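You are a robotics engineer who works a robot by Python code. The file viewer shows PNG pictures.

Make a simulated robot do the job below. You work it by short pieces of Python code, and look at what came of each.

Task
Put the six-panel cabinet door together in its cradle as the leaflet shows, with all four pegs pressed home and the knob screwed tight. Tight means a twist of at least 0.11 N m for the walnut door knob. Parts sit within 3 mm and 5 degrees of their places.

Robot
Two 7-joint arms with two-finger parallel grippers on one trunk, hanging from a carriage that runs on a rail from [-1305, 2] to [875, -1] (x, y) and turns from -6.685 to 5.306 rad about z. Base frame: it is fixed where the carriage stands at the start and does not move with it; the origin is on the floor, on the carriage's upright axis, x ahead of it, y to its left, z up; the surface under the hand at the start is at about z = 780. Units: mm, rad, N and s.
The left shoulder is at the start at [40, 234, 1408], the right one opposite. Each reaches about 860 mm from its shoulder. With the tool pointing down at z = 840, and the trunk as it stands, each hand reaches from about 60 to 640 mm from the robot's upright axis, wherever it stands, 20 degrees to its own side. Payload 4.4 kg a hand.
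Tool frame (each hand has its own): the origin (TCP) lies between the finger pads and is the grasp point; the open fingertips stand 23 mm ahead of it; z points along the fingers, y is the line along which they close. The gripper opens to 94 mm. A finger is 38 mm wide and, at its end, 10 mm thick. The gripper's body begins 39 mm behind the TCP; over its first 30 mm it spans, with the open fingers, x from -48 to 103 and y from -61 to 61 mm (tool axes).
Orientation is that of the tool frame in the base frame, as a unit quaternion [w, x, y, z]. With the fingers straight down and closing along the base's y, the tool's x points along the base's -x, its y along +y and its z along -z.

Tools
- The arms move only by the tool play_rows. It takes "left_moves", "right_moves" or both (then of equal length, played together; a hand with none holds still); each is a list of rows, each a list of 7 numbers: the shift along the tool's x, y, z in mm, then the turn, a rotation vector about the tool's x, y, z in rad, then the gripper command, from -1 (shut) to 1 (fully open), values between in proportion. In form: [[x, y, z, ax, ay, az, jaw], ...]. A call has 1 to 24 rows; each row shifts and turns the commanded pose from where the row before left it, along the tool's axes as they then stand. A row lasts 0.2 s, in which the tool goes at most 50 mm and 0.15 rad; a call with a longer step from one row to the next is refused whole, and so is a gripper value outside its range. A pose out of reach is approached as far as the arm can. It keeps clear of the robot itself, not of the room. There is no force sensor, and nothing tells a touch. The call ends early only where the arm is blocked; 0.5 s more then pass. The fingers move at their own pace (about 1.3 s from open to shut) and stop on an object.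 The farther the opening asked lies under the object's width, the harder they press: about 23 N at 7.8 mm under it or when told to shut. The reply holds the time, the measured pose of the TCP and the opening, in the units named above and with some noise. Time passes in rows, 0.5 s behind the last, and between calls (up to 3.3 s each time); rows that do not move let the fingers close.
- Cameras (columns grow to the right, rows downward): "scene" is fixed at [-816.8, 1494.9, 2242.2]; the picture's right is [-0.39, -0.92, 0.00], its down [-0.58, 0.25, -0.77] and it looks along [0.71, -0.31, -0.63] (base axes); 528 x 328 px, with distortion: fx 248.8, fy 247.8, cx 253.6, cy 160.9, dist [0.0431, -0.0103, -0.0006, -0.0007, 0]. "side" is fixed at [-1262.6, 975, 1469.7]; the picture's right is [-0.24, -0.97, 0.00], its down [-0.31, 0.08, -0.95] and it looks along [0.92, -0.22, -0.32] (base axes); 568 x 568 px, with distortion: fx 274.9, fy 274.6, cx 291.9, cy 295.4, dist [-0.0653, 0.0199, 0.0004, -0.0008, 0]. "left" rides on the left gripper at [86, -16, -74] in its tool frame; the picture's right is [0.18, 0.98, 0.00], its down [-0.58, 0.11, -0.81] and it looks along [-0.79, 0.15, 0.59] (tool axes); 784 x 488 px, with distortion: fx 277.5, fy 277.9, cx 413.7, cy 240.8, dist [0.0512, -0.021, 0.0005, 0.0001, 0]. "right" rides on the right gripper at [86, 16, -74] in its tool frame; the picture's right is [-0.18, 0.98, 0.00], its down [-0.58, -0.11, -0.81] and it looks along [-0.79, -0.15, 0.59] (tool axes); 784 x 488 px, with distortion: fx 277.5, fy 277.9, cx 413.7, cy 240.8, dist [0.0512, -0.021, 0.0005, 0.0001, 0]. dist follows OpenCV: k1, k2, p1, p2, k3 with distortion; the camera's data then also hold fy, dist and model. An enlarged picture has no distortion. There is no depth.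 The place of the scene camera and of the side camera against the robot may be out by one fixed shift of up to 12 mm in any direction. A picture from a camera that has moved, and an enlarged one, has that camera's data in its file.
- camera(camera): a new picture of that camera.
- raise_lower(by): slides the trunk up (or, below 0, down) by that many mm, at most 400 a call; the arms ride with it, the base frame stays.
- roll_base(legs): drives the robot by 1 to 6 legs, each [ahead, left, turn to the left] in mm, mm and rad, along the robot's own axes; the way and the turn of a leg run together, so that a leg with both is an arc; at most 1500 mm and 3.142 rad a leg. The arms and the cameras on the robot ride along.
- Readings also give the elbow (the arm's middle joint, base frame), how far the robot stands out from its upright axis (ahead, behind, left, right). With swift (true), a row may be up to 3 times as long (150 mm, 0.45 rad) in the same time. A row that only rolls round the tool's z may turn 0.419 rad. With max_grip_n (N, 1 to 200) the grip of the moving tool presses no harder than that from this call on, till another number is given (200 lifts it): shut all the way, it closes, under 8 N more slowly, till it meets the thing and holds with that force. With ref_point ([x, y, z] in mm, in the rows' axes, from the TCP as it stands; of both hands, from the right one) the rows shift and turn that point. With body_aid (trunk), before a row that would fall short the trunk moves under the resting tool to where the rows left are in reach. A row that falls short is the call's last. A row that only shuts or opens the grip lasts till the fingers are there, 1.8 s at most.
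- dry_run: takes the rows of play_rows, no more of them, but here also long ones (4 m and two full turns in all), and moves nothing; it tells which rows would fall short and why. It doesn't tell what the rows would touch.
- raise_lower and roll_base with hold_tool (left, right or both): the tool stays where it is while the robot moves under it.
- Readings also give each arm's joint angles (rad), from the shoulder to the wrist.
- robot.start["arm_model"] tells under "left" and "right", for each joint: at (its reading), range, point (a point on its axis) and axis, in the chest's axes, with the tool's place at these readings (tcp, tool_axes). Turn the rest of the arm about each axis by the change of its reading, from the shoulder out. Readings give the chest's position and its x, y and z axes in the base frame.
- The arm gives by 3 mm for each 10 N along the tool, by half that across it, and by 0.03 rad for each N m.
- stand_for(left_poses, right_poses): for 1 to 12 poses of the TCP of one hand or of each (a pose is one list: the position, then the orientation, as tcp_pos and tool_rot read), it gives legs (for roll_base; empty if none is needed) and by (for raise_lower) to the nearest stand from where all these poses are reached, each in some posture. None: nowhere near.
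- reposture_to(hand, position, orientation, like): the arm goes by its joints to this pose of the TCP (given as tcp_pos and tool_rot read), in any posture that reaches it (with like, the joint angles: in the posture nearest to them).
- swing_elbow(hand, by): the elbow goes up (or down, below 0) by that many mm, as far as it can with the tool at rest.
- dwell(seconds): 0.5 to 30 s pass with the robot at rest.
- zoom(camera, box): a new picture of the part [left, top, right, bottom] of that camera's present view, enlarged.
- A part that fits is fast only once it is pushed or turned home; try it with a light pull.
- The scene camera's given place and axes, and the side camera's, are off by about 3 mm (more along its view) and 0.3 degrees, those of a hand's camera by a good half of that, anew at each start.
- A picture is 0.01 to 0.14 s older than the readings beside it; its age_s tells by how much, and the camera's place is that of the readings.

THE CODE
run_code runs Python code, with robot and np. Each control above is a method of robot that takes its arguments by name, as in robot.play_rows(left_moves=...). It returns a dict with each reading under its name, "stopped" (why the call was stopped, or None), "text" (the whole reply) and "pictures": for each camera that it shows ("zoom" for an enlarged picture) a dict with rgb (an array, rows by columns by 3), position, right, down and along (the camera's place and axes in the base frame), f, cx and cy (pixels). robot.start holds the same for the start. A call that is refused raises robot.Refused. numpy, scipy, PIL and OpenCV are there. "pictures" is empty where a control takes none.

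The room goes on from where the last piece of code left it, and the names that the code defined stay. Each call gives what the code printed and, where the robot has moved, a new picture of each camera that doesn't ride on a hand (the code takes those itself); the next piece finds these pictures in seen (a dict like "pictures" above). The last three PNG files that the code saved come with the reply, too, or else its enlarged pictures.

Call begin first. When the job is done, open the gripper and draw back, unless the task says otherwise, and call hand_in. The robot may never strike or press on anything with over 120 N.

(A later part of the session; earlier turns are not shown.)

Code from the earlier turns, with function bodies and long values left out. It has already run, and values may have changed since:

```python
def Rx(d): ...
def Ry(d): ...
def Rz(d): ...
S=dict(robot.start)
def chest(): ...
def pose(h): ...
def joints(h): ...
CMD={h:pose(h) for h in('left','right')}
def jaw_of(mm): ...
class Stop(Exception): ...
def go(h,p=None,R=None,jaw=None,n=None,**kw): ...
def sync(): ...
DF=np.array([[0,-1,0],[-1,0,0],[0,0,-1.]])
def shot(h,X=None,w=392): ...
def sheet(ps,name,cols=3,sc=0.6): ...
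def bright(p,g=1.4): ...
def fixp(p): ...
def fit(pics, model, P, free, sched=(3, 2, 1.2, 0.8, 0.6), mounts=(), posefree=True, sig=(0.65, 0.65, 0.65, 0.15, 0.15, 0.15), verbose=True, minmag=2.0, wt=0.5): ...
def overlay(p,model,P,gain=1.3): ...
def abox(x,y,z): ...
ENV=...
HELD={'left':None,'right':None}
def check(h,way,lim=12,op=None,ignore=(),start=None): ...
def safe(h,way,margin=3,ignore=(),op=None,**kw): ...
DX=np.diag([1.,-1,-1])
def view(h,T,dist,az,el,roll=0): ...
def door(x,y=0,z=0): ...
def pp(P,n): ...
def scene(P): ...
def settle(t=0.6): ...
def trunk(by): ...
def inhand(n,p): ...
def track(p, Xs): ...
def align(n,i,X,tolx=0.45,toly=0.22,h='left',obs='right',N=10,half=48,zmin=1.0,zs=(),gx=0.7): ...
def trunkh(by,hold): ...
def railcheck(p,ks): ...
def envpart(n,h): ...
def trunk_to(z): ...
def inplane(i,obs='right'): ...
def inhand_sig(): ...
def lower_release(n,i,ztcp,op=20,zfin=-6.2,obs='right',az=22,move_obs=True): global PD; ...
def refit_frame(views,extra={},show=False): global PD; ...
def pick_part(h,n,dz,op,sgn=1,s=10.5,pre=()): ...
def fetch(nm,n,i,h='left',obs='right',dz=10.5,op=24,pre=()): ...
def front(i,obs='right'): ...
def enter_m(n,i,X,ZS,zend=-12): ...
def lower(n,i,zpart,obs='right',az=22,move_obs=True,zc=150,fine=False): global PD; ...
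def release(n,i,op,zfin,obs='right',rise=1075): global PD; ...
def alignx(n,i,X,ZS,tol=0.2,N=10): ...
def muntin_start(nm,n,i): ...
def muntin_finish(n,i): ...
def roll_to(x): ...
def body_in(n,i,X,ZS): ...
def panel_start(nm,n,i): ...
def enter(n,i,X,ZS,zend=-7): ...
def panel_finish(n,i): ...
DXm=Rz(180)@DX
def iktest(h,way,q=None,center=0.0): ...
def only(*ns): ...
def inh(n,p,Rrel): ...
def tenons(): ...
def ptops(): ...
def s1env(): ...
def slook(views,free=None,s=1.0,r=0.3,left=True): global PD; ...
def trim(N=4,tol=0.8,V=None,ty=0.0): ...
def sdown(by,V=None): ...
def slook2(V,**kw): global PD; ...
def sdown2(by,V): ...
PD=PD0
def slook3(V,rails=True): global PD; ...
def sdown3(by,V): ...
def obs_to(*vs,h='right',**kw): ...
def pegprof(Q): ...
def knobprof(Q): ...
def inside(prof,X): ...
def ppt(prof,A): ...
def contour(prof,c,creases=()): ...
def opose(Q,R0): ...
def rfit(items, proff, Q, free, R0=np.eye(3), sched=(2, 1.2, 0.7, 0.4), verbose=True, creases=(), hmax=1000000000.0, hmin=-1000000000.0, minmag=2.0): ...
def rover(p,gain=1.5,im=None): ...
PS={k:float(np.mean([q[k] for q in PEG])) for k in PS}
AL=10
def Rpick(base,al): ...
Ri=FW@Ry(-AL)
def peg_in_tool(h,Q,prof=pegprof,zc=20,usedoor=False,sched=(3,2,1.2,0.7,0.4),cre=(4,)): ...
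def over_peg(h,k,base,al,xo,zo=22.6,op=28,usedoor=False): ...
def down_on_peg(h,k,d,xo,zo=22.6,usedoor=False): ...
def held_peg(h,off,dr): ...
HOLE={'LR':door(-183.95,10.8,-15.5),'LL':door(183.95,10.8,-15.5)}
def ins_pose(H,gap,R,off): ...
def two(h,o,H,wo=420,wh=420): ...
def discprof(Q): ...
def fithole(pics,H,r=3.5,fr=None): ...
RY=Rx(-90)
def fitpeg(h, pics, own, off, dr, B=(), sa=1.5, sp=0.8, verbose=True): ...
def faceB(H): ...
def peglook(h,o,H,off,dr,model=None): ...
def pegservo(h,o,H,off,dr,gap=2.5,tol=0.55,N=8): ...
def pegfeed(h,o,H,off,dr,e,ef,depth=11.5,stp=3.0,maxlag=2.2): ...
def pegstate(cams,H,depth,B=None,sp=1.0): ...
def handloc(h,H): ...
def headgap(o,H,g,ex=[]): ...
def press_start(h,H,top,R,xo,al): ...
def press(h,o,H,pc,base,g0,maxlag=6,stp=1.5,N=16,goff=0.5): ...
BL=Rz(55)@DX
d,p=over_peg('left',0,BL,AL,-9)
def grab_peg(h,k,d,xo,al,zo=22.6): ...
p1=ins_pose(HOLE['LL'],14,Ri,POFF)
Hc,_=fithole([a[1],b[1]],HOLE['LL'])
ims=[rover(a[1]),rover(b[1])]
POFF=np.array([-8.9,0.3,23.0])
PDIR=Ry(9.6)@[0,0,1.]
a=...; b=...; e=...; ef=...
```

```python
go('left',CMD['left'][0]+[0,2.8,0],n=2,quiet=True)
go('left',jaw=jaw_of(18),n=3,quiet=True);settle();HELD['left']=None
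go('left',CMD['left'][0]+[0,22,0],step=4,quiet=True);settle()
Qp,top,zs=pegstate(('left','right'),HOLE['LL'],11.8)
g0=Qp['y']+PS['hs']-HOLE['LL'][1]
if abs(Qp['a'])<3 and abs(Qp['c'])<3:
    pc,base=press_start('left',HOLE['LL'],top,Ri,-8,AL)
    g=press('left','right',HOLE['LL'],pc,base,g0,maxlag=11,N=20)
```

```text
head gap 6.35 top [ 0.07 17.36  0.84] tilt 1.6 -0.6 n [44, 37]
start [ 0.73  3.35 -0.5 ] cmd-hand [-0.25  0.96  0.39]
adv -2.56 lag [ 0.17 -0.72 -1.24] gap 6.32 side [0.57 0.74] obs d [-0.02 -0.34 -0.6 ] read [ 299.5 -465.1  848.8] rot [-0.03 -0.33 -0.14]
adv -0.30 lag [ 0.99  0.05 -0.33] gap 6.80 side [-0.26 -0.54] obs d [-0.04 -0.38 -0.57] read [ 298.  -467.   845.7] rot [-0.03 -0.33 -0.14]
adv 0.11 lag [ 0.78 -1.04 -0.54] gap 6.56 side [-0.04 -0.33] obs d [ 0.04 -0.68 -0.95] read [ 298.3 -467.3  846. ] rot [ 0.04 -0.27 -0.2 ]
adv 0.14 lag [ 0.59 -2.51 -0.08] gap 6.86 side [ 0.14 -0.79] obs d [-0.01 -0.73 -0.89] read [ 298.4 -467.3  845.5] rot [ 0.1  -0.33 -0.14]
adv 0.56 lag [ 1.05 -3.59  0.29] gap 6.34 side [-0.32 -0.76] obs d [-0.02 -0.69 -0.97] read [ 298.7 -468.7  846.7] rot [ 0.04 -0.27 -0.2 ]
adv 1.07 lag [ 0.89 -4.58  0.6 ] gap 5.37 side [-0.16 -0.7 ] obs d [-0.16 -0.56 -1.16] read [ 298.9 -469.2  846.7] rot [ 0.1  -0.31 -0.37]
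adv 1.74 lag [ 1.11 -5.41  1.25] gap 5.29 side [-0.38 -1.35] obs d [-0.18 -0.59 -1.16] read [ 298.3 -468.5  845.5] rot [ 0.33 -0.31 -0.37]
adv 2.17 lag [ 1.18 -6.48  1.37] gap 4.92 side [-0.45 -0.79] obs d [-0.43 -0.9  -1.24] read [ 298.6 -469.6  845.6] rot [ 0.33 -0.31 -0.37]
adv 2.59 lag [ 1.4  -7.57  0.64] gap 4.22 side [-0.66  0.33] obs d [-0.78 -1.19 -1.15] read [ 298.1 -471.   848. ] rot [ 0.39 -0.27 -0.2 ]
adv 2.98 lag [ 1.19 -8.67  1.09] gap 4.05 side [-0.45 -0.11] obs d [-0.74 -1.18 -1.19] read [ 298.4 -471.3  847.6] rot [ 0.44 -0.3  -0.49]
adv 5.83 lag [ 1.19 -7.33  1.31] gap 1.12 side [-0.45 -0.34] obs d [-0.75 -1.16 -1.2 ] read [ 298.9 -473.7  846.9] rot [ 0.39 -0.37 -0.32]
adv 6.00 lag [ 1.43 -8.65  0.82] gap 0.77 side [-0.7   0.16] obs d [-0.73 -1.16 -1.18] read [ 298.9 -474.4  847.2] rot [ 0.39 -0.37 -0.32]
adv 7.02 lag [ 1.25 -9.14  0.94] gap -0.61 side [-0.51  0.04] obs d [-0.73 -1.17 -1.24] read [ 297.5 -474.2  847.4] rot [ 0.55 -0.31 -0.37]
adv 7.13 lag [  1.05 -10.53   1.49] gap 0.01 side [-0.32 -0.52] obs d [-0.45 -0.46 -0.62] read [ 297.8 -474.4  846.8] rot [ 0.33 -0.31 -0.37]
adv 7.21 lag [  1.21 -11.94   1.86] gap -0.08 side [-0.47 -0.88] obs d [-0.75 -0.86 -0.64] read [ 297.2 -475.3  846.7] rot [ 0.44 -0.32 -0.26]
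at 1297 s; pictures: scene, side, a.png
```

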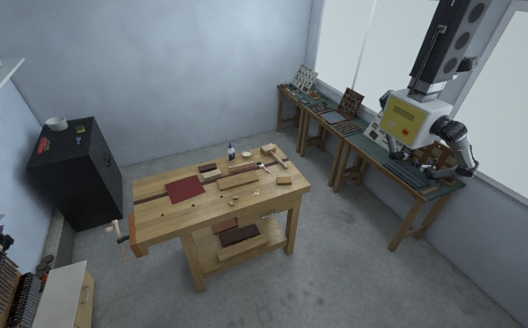

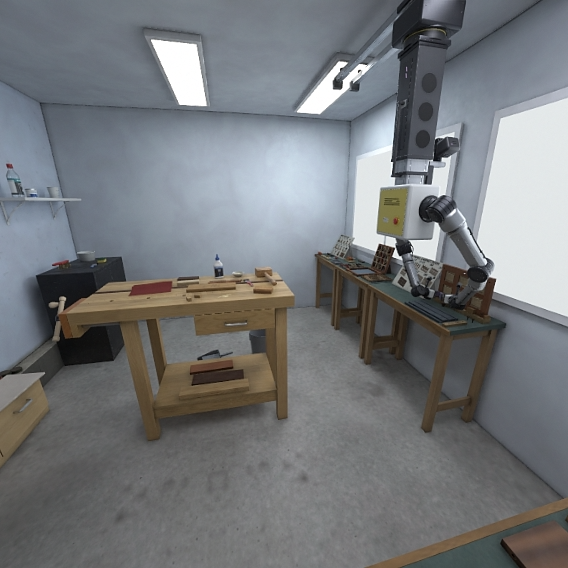

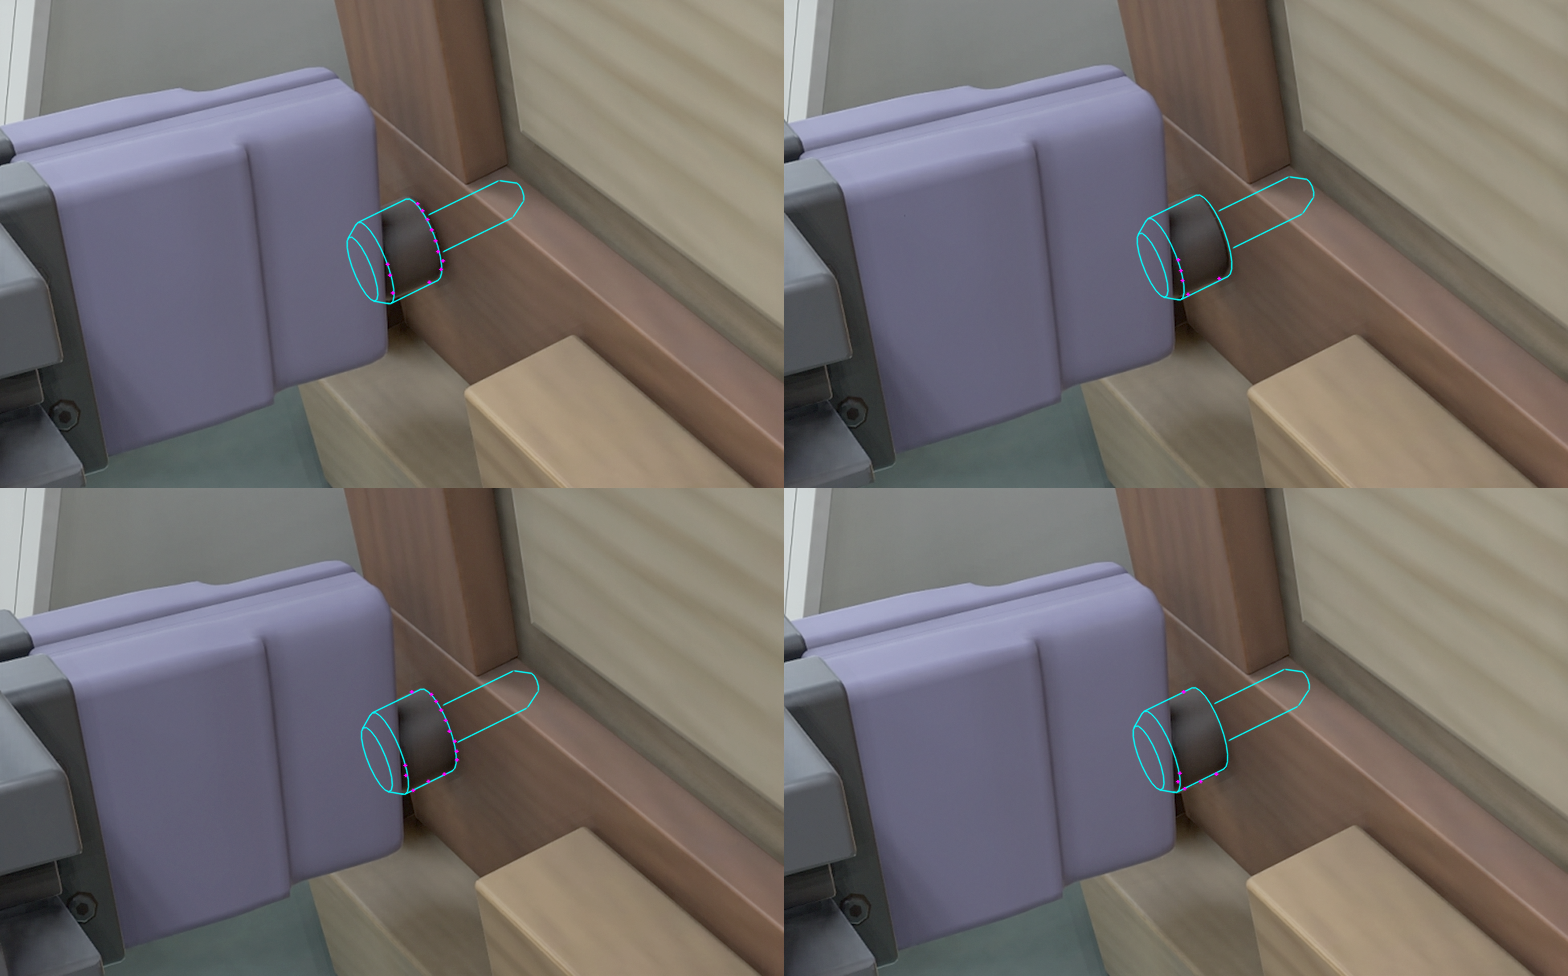

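```python
go('left',CMD['left'][0]+[0,12,-1.5],step=4,quiet=True)
go('left',CMD['left'][0]+[0,16,3],jaw=jaw_of(40),step=4,quiet=True);settle()
Qp,top,zs=pegstate(('left','right'),HOLE['LL'],18.4)
H=HOLE['LL'];ENV['pegLL']=abox((H[0]-6.4,H[0]+6.4),(H[1],H[1]+11),(H[2]-6.4,H[2]+6.4))
sync()
safe('left',[(CMD['left'][0]+[0,40,60],Ri),((380,-340,1000),Rz(-20)@Rx(-60)@DF,1.0)],quiet=True,step=20)
obs_to(((40,-380,960),Rz(45)@Rx(-75)@DF),view('right',door(-60,0,110),330,50,30))
A=[fixp(shot('right',door(-40,0,100),640)),fixp(shot('right',door(-184,0,180),200)),fixp(shot('right',door(-184,0,0),200))]
obs_to(view('left',door(60,0,110),330,-35,30),h='left')
B=[fixp(shot('left',door(40,0,100),640)),fixp(shot('left',door(184,0,180),200)),fixp(shot('left',door(184,0,0),200))]
fit(A+B,scene,PD,{},sched=(2.5,1.5,1),verbose=False)
fr={'s0.x':0.5,'s0.y':0.6,'s0.c':0.15,'s0.a':0.5,'s1.x':1,'s1.y':2,'s1.z':0.3,'s1.a':0.7,'s1.c':0.3}
for k in range(4): fr.update({'r%d.x'%k:0.4,'r%d.y'%k:0.6,'r%d.a'%k:0.6,'r%d.b'%k:0.3})
PD=fit(A+B,scene,PD,fr,sched=(2.5,1.5,1,0.6))
sheet([bright(x,1.6) for x in zs]+[overlay(x,scene,PD) for x in A+B],'a.png',2,0.9)
```

```text
head gap -0.45 top [-0.23 10.57  0.13] tilt 0.2 0.2 n [42, 27]
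check left ikerr 0.0 q [ 1.07  1.04 -2.38  2.11 -0.87 -1.09 -0.97] {}
check right ikerr 0.0 q [ 0.74  1.06 -1.78  1.82 -2.01 -0.66 -0.27] {}
check left ikerr 0.0 q [ 0.85  1.   -2.14  2.01 -1.43 -1.09 -0.83] {}
n [241, 116, 206, 263, 98, 176] med mm [0.29, 0.08, 0.09, 0.34, 0.11, 0.09]
{'s0.x': '0.19±0.21', 's0.y': '-0.03±0.07', 's0.c': '-0.01±0.03', 's0.a': '-0.82±0.16', 's1.x': '-0.14±0.14', 's1.y': '-1.21±0.27', 's1.z': '167.53±0.16', 's1.a': '-0.68±0.31', 's1.c': '-0.25±0.06', 'r0.x': '184.20±0.16', 'r0.y': '-0.56±0.19', 'r0.a': '0.02±0.09', 'r0.b': '0.02±0.08', 'r1.x': '61.38±0.20', 'r1.y': '-0.30±0.21', 'r1.a': '0.15±0.13', 'r1.b': '0.03±0.15', 'r2.x': '-60.97±0.22', 'r2.y': '-0.58±0.15', 'r2.a': '0.06±0.11', 'r2.b': '-0.01±0.15', 'r3.x': '-183.96±0.16', 'r3.y': '0.14±0.16', 'r3.a': '0.19±0.08', 'r3.b': '0.04±0.08'}
at 1309 s; pictures: scene, side, a.png
```

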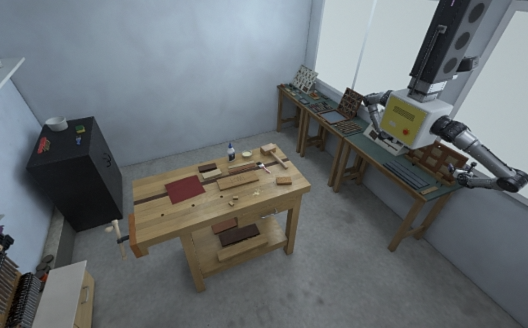

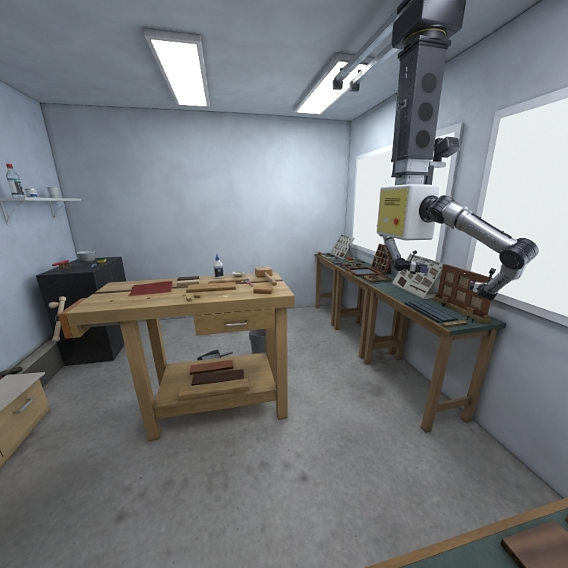

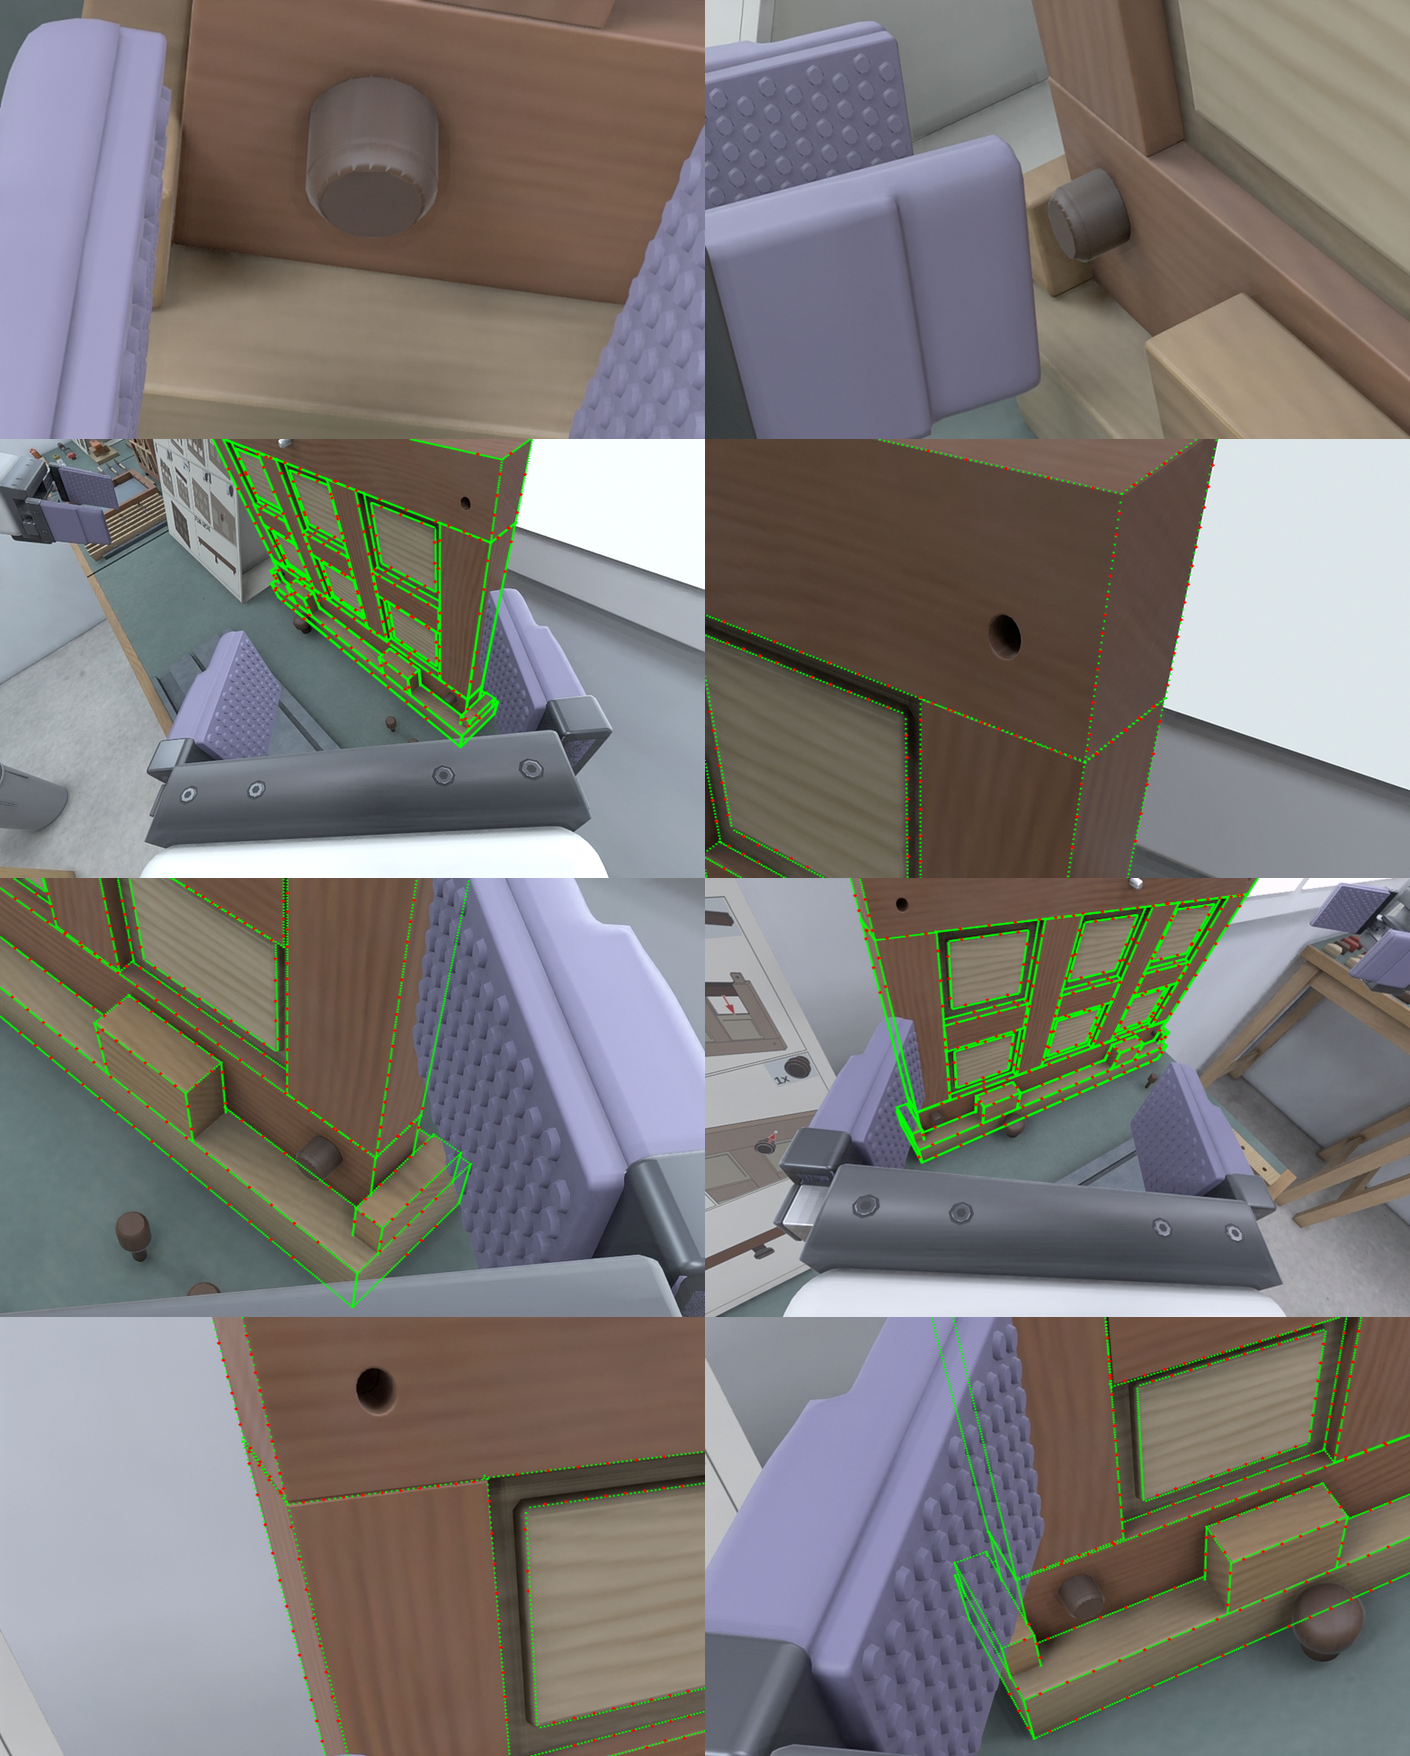

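```python
sync()
safe('left',[((330,-330,1060),Rz(-25)@Rx(-70)@DF)],quiet=True,step=20)
BR=Rz(-55)@DXm
safe('right',[((-130,-350,1010),Rz(20)@Rx(-50)@DF),((-90,-400,960),DXm@Ry(-AL),jaw_of(28)),((-80,-420,930),BR@Ry(-AL))],quiet=True,step=20)
d,p=over_peg('right',2,BR,AL,-9)
print(check('right',[(CMD['right'][0]+[0,0,d[2]],CMD['right'][1])],ignore=('peg2',)))
sheet([rover(p)],'a.png',1,1)
```

```text
check left ikerr 0.0 q [ 0.86  1.11 -2.1   2.26 -1.01 -1.07 -1.15] {}
check right ikerr 0.0 q [ 0.49  0.65 -1.12  1.72  0.67 -1.23  0.32] {}
check right ikerr 0.0 q [ 0.49  0.56 -1.18  1.47  0.66 -1.07  0.26] {}
   in tool [ 1.14  1.15 68.9 ] n 45 moved [-1.65  0.25 -0.5 ]
   in tool [-6.18 -0.54 43.4 ] n 45 moved [-0.43  0.27 -0.75]
   in tool [-5.86  0.26 43.79] n 45 moved [-0.93 -0.69 -0.5 ]
   in tool [-5.86  0.26 43.79] n 45 moved [-0.93 -0.69 -0.5 ]
d [  0.6   -0.4  -21.41]
check right ikerr 0.0 q [ 0.47  0.49 -1.18  1.3   0.65 -0.96  0.2 ] {('finger', 'table'): (11.8, [-76.0, -432.0, 818.0]), ('finger', 'peg1'): (8.0, [-76.0, -432.0, 818.0])}
8.0
at 1322 s; pictures: scene, side, a.png
```

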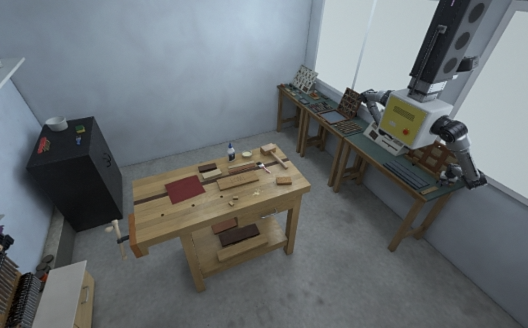

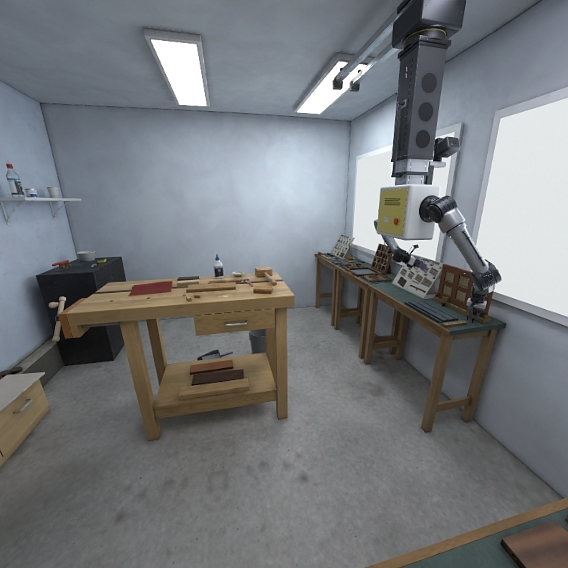

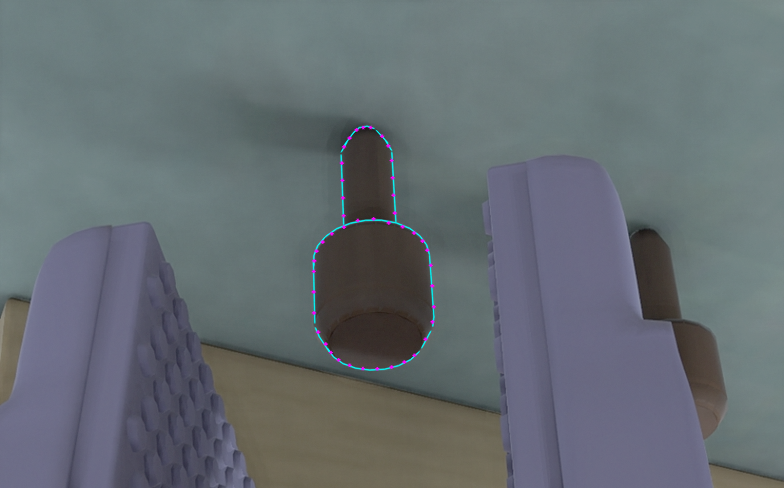

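```python
POFF,PDIR=grab_peg('right',2,d,-9,AL)
R_,t_=pp(PD,'s1');HOLE['UR']=t_+R_@[-183.95,10.8,15.5];HOLE['UL']=t_+R_@[183.95,10.8,15.5];print(HOLE)
p1=ins_pose(HOLE['UR'],14,Ri,POFF)
safe('right',[(CMD['right'][0]+[-10,30,90],CMD['right'][1]),((-90,-380,980),DXm@Ry(-AL)),(p1+[0,50,10],Ri),(p1,Ri)],step=20,quiet=True)
trunkh(1490-S['chest position'][2],'right') if False else None
settle();print(joints('right'),chest()[0])
H=HOLE['UR'];pb=np.array([H[0],H[1]-21.6-14.5-3,H[2]+24.4-30])
check('left',[view('left',H,300,-62,25)])
check('left',[((150,-420,1140),DX,-1),(pb+[0,0,90],DX),(pb,DX)],op=0)
```

```text
in tool [-9.05  0.26 21.79] n 47 moved [-1.9   0.66 -0.88]
right at [ -76.7 -433.5  817.6] err [-1.16 -1.39 -0.55] [-0.1  -0.3  -0.22] open 11.4 q [ 0.48  0.53 -1.2   1.38  0.66 -1.    0.23] t 1326.8
{'LR': array([ -69.44, -506.15,  834.01]), 'LL': array([ 298.55, -506.41,  833.86]), 'UR': array([ -69.75, -506.17, 1032.72]), 'UL': array([ 298.15, -508.35, 1032.29])}
check right ikerr 0.0 q [ 1.01  0.66 -2.08  1.93 -0.67 -1.52 -1.04] {}
[ 1.    0.66 -2.08  1.93 -0.67 -1.51 -1.05] [ 110.6    0.7 1439.6]
check left ikerr 0.0 q [ 1.04  0.59 -2.03  1.81 -1.49 -0.72 -0.66] {}
check left ikerr 24.3 q [ 1.01 -0.37 -1.17  0.49  0.79 -1.38 -0.68] {('finger', 'r3'): (7.0, [-70.0, -545.0, 1038.0]), ('finger', 'q2'): (8.3, [-70.0, -545.0, 1027.0]), ('finger', 's1'): (1.2, [-70.0, -545.0, 1050.0]), ('body', 's1'): (9.0, [-70.0, -545.0, 1027.0])}
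at 1337 s; pictures: scene, side, 2871_zoom.png
```

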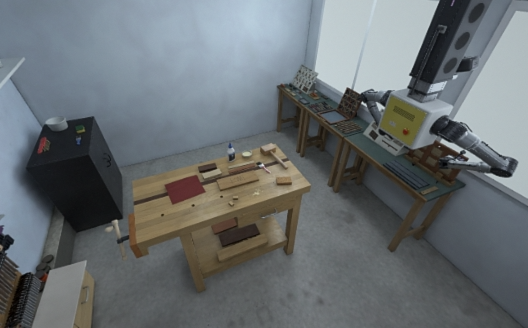

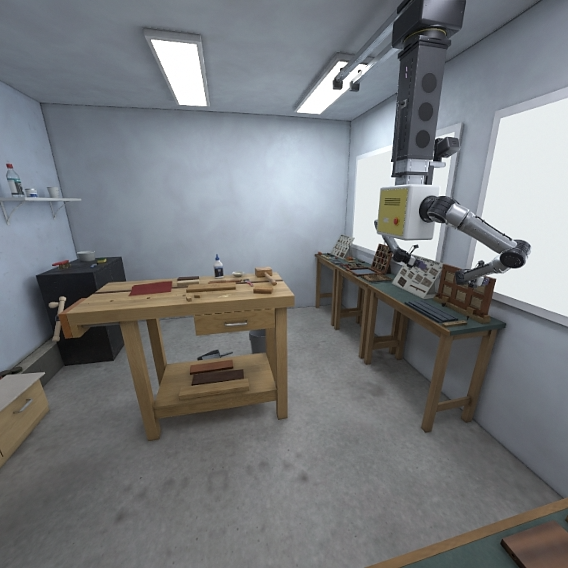

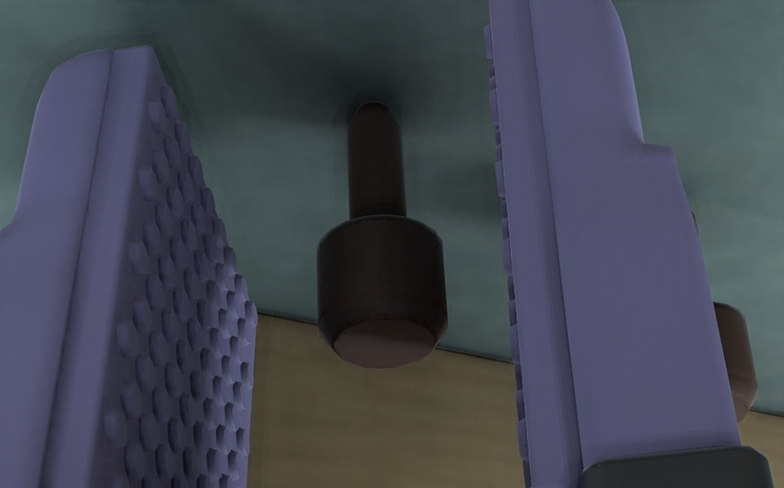

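```python
safe('right',[(p1+[60,60,0],Ri)],step=20,quiet=True)
roll_to(-55)
safe('right',[(p1+[0,50,0],Ri),(p1,Ri)],step=20,quiet=True);settle()
check('left',[((100,-420,1140),DX,-1),(pb+[0,0,90],DX),(pb,DX)],op=0)
obs_to(view('left',H,300,-62,25),h='left')
a,b=two('right','left',H);fit(a+b,scene,PD,{},sched=(2.5,1.5,1))
Hc,_=fithole([a[1],b[1]],H,fr=dict(x=1,y=0.6,z=1,r=0.2));print(Hc-H);ims=[rover(a[1]),rover(b[1])]
e,ef,Qp,a,b=peglook('right','left',Hc,POFF,PDIR)
sheet([overlay(a[0],scene,PD),overlay(b[0],scene,PD)]+ims+[rover(a[1]),rover(b[1])],'a.png',2,1)
```

```text
check right ikerr 0.0 q [ 0.91  0.53 -2.08  2.   -0.7  -1.71 -1.15] {}
None [-58.9, 2.0, -1.605]
check right ikerr 0.0 q [ 0.9   0.26 -1.93  1.73 -0.57 -1.64 -1.22] {}
check left ikerr 0.0 q [ 0.98  0.17 -1.35  1.24  0.99 -1.48 -0.51] {('finger', 'r3'): (7.0, [-70.0, -545.0, 1038.0]), ('finger', 'q2'): (8.3, [-70.0, -545.0, 1027.0]), ('finger', 's1'): (1.2, [-70.0, -545.0, 1050.0]), ('body', 's1'): (9.0, [-70.0, -545.0, 1027.0])}
check left ikerr 0.0 q [ 1.12  0.94 -2.17  1.82 -1.96 -0.81 -0.21] {}
n [169, 56, 262, 108] med mm [0.11, 0.08, 0.14, 0.11]
{}
n [20, 12] med 0.04 {'x': '-69.63±0.08', 'y': '-505.83±0.09', 'z': '1033.68±0.14', 'r': '3.41±0.06'}
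[0.12 0.33 0.96]
tip [-0.53 14.92 -1.14] mouth [-0.53 -1.14] tilt 0.1 -0.1 off [-9.53 -0.18 22.12] dir [10.04  0.14] n [15, 7] cmd-hand [ 0.56 -1.53 -0.42]
at 1347 s; pictures: scene, side, a.png
```

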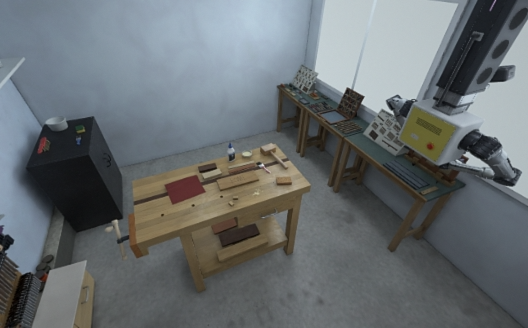

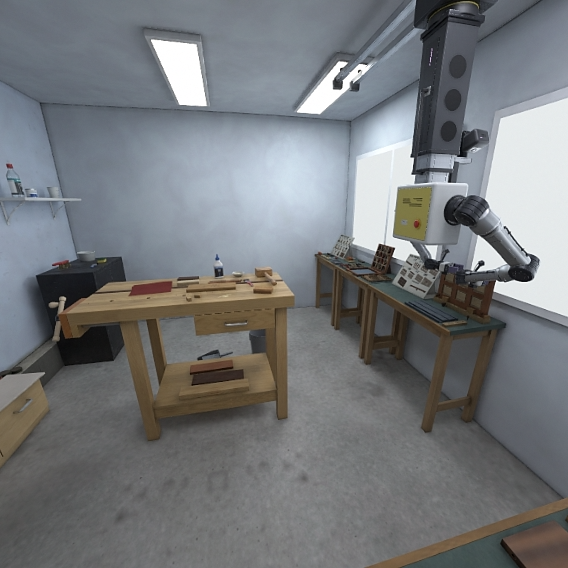

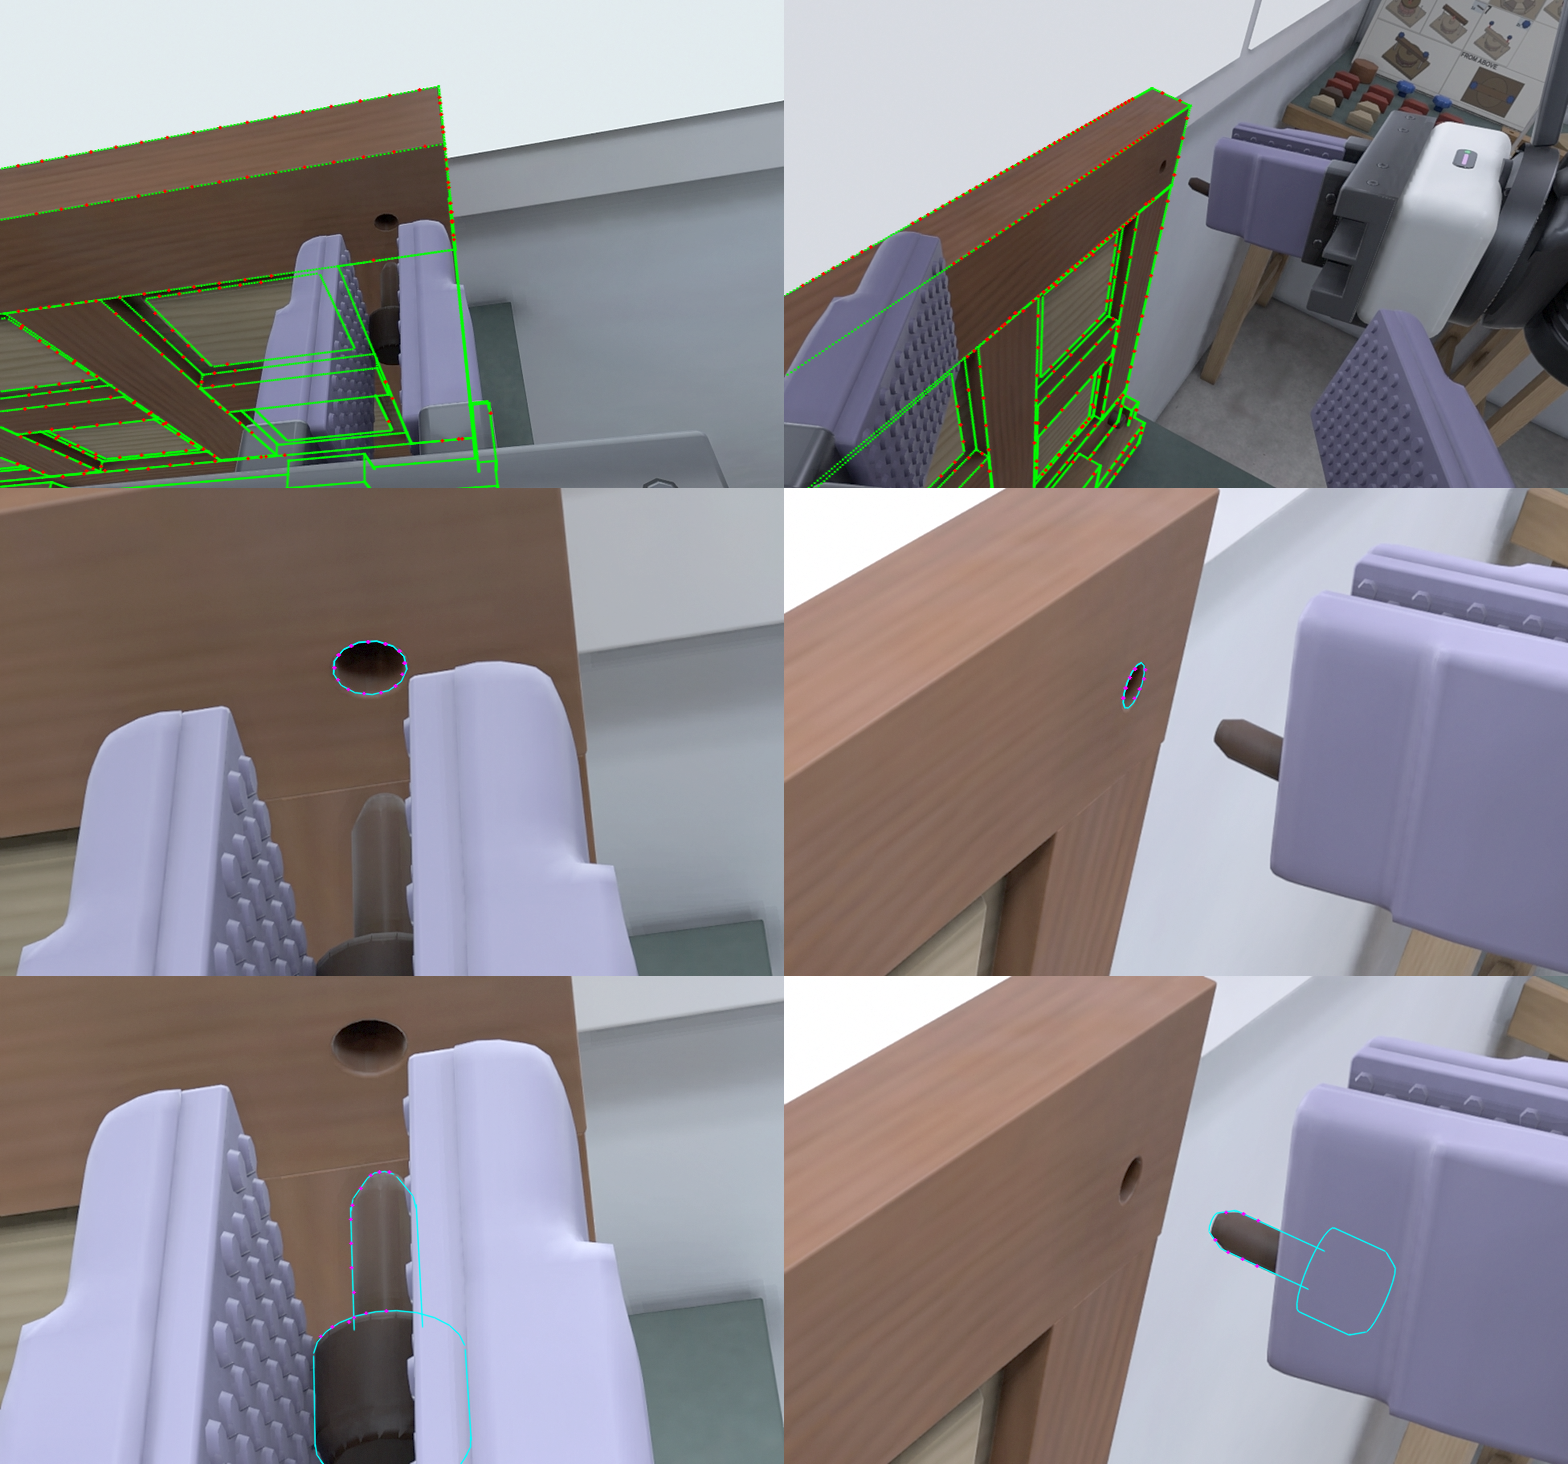

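```python
HOLE['UR']=Hc;H=Hc;POFF=np.array([-9.5,-0.1,22.1])
def place_prop(h,H,Rp,via,gap=0.7):
    pb=np.array([H[0],H[1]-21.6-14.5,H[2]+23.4-29])
    CMD[h]=pose(h)
    safe(h,via+[(pb+[0,-8,85],Rp,-1),(pb+[0,-8,60],Rp)],step=20,quiet=True,op=0 if S[h+'_opening']<5 else None);settle()
    p=fixp(shot(h,H+[0,-10,0],500));fit([p],scene,PD,{},sched=(2.5,1.5,1));print(p['tcpe']-pb,p['d']);CMD[h]=(p['tcpe'].copy(),p['Rte'].copy())
    safe(h,[(pb+[0,-7,0],Rp)],step=8,quiet=True,op=0);settle()
    for it in range(5):
        p=fixp(shot(h,H+[0,-20,0],600));fit([p],scene,PD,{},sched=(2.5,1.5,1),verbose=False);e=p['tcpe']-pb;print('prop',e,len(p['obs']),p['d'],'read',pose(h)[0]-pb)
        if e[1]>-gap-0.6: break
        go(h,CMD[h][0]+[0,0.7*(-gap-e[1]),0],n=3,quiet=True);settle(0.5)
    return p,pb
go('left',jaw=-1,n=2,quiet=True);settle(1.5)
p,pb=place_prop('left',H,DX,[((130,-400,1150),Rz(-40)@Rx(-60)@DF),((60,-450,1150),DX)])
q=fixp(shot('right',H,420));fit([q],scene,PD,{},sched=(2.5,1.5,1));print(q['d'])
sheet([overlay(p,scene,PD),overlay(q,scene,PD)],'a.png',2,1)
```

```text
check left ikerr 0.0 q [ 1.25  0.22 -1.63  1.34  1.29 -1.38 -0.38] {}
n [104] med mm [0.15]
{}
[  0.01 -10.26  59.79] [-0.12 -0.57 -0.16  0.03 -0.   -0.04]
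check left ikerr 0.0 q [ 1.12  0.18 -1.58  1.22  1.18 -1.34 -0.45] {('finger', 'r3'): (10.7, [-70.0, -549.0, 1028.0]), ('finger', 's1'): (4.9, [-70.0, -549.0, 1028.0]), ('body', 's1'): (10.0, [-70.0, -549.0, 1028.0])}
prop [ 0.28 -6.54 -1.74] 79 [ 0.01  0.83  0.69  0.06 -0.02  0.04] read [ 0.23 -8.07 -2.68]
prop [-0.54 -2.42 -1.02] 59 [-0.01  0.33  0.01 -0.01  0.01 -0.04] read [-0.67 -3.07 -0.88]
prop [ 0.74 -1.32 -0.63] 33 [0.   0.56 0.03 0.01 0.   0.  ] read [ 0.23 -2.47 -0.38]
prop [ 0.94 -1.41 -0.7 ] 34 [0.   0.56 0.05 0.01 0.   0.  ] read [ 0.43 -2.57 -0.48]
prop [ 0.54 -0.17  0.61] 31 [ 0.    0.43 -0.24 -0.05  0.01  0.01] read [-0.57  0.23  1.32]
n [144] med mm [0.14]
{}
[ 0.1   0.44 -1.2   0.2   0.08  0.11]
at 1367 s; pictures: scene, side, a.png
```

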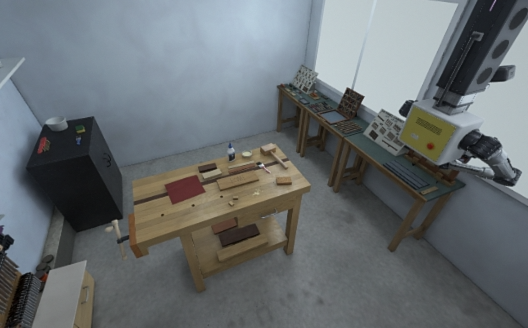

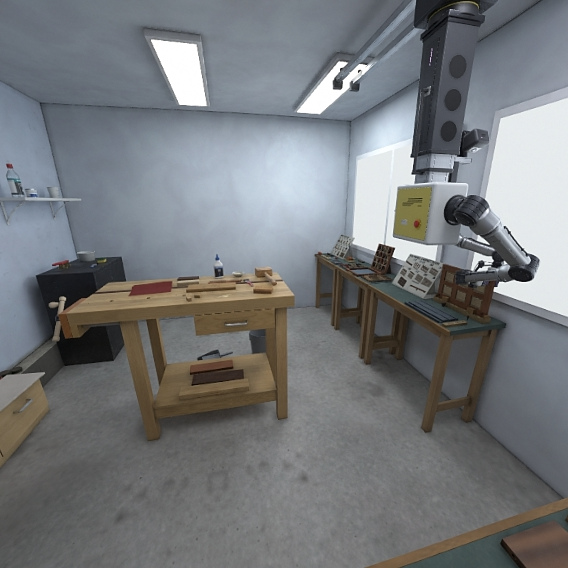

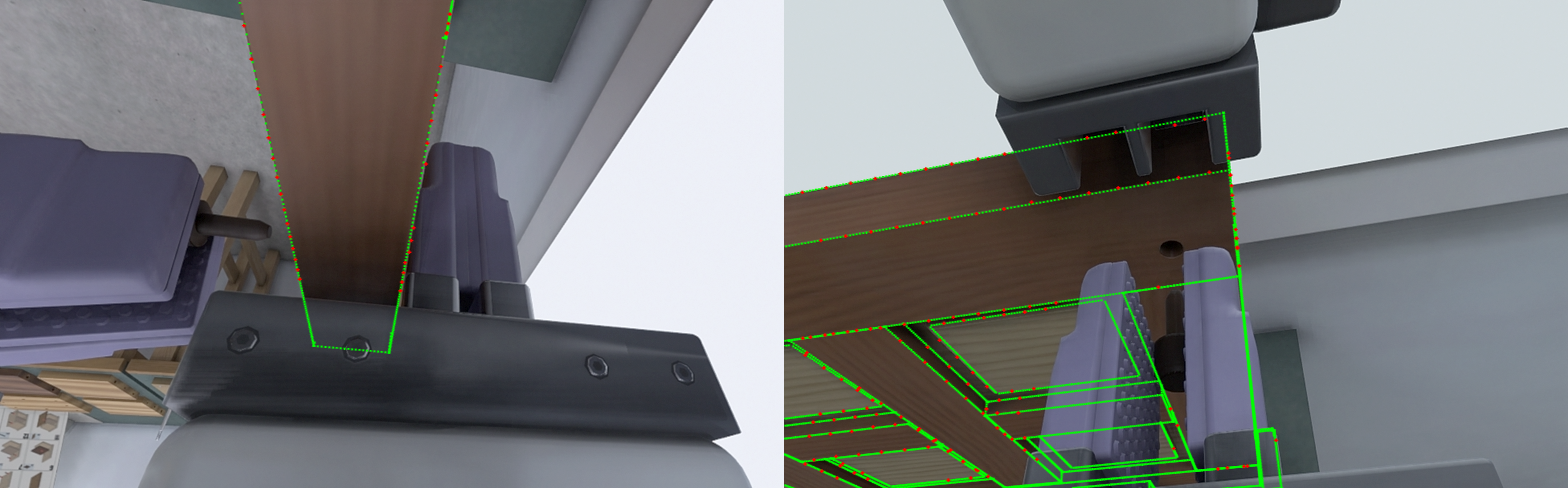

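```python
OCC=[];CIRC=[]
def topm(P):
    E,B=only('s1','r0','r1','r2','r3','q0','q1','q2','m0','m1','m2')(P);E=list(E)
    for c,r in CIRC:
        an=np.linspace(0,2*np.pi,13);X=c+np.c_[r*np.cos(an),0*an,r*np.sin(an)];E+=[X[i:i+2] for i in range(12)]
    return np.array(E),list(B)+OCC
def prop_occ(h):
    p,R=pose(h);OCC[:]=[(R,p,(-31,-50,-100),(31,50,-36)),(R,p,(-52,-20,-85),(-25,20,-43)),(R,p,(-55,-55,-220),(55,55,-100)),(R,p,(25,-38,-115),(116,38,-63))]
LAST={}
def rel(h,H,zX=None,sig=(2,2,2,.4,.4,.4),dprev=None):
    ps=[fixp(shot(h,H+[0,5,0],440)),fixp(shot(h,H+[0,8,0] if zX is None else zX,140))]
    d0=np.zeros(6) if dprev is None else dprev
    for p in ps: p['d']=d0.copy();fixp(p)
    fit(ps,topm,PD,{},sched=(2.5,1.5,1,0.6),sig=sig,verbose=False);return ps
def peglook2(h,H,off,dr,dprev=None):
    p,R=pose(h);ps=rel(h,H,p+R@(off+dr*12),dprev=dprev);own=ps[1]
    Q,off2,dr2=fitpeg(h,[own],own,off,dr,B=faceB(H),sa=0.4,sp=0.25,verbose=False);e=np.array([Q[k] for k in 'xyz'])-H
    R,t=opose(Q,RY);ax=-R[:,2];ef=e+ax*(-e[1]/ax[1]) if e[1]<0 else e
    print('tip',e,'tilt %.1f %.1f'%(Q['a'],Q['c']),'off',off2,'n',[len(x['obs']) for x in ps],0 if own['robs'] is None else len(own['robs']),'d',own['d'],'cmd-read',CMD[h][0]-pose(h)[0])
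    return e,ef,Q,ps
prop_occ('left');CIRC[:]=[(H,3.45)]
def pegservo2(h,H,off,dr,gap=2.5,tol=0.5,N=9):
    for it in range(N):
        e,ef,Q,ps=peglook2(h,H,off,dr)
        if np.hypot(e[0],e[2])<tol and abs(e[1]-gap)<1.3: break
        d=-(e-[0,gap,0]);d*=0.6 if abs(d[1])<3 else 0.9;d[1]*=abs(d[1])>0.6
        go(h,CMD[h][0]+d,step=4,n=None if np.linalg.norm(d)>8 else 2,quiet=True);settle(0.5)
    return e,ef,Q,ps
e,ef,Qp,ps=pegservo2('right',H,POFF,PDIR)
sheet([overlay(ps[0],topm,PD),rover(ps[1],im=overlay(ps[1],topm,PD,1.6)),bright(shot('left',H,200),1.5)],'a.png',2,1)
```

```text
tip [-0.49 14.77 -1.22] tilt 0.2 0.0 off [-9.43 -0.16 22.13] n [131, 57] 15 d [ 0.18  0.05 -1.38  0.26  0.09  0.12] cmd-read [-0.15 -1.08 -1.58]
tip [ 0.67  2.91 -0.21] tilt 0.2 0.1 off [-9.45 -0.15 22.11] n [114, 37] 15 d [-0.05 -0.37 -0.6   0.06  0.11  0.1 ] cmd-read [-0.5  -0.93 -0.78]
tip [ 0.64  2.98 -0.22] tilt 0.2 0.1 off [-9.45 -0.15 22.11] n [111, 37] 15 d [-0.05 -0.3  -0.49  0.09  0.15  0.1 ] cmd-read [-0.91 -0.93 -0.56]
tip [ 0.65  3.04 -0.14] tilt 0.3 0.0 off [-9.45 -0.16 22.11] n [113, 37] 15 d [-0.03 -0.24 -0.45  0.11  0.18  0.07] cmd-read [-1.29 -0.93 -0.42]
tip [-0.34  3.33 -0.28] tilt 0.3 0.1 off [-9.44 -0.1  22.12] n [111, 43] 15 d [ 0.71 -0.72  0.11  0.07  0.19  0.1 ] cmd-read [-0.09 -0.93  0.96]
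at 1371 s; pictures: scene, side, a.png
```

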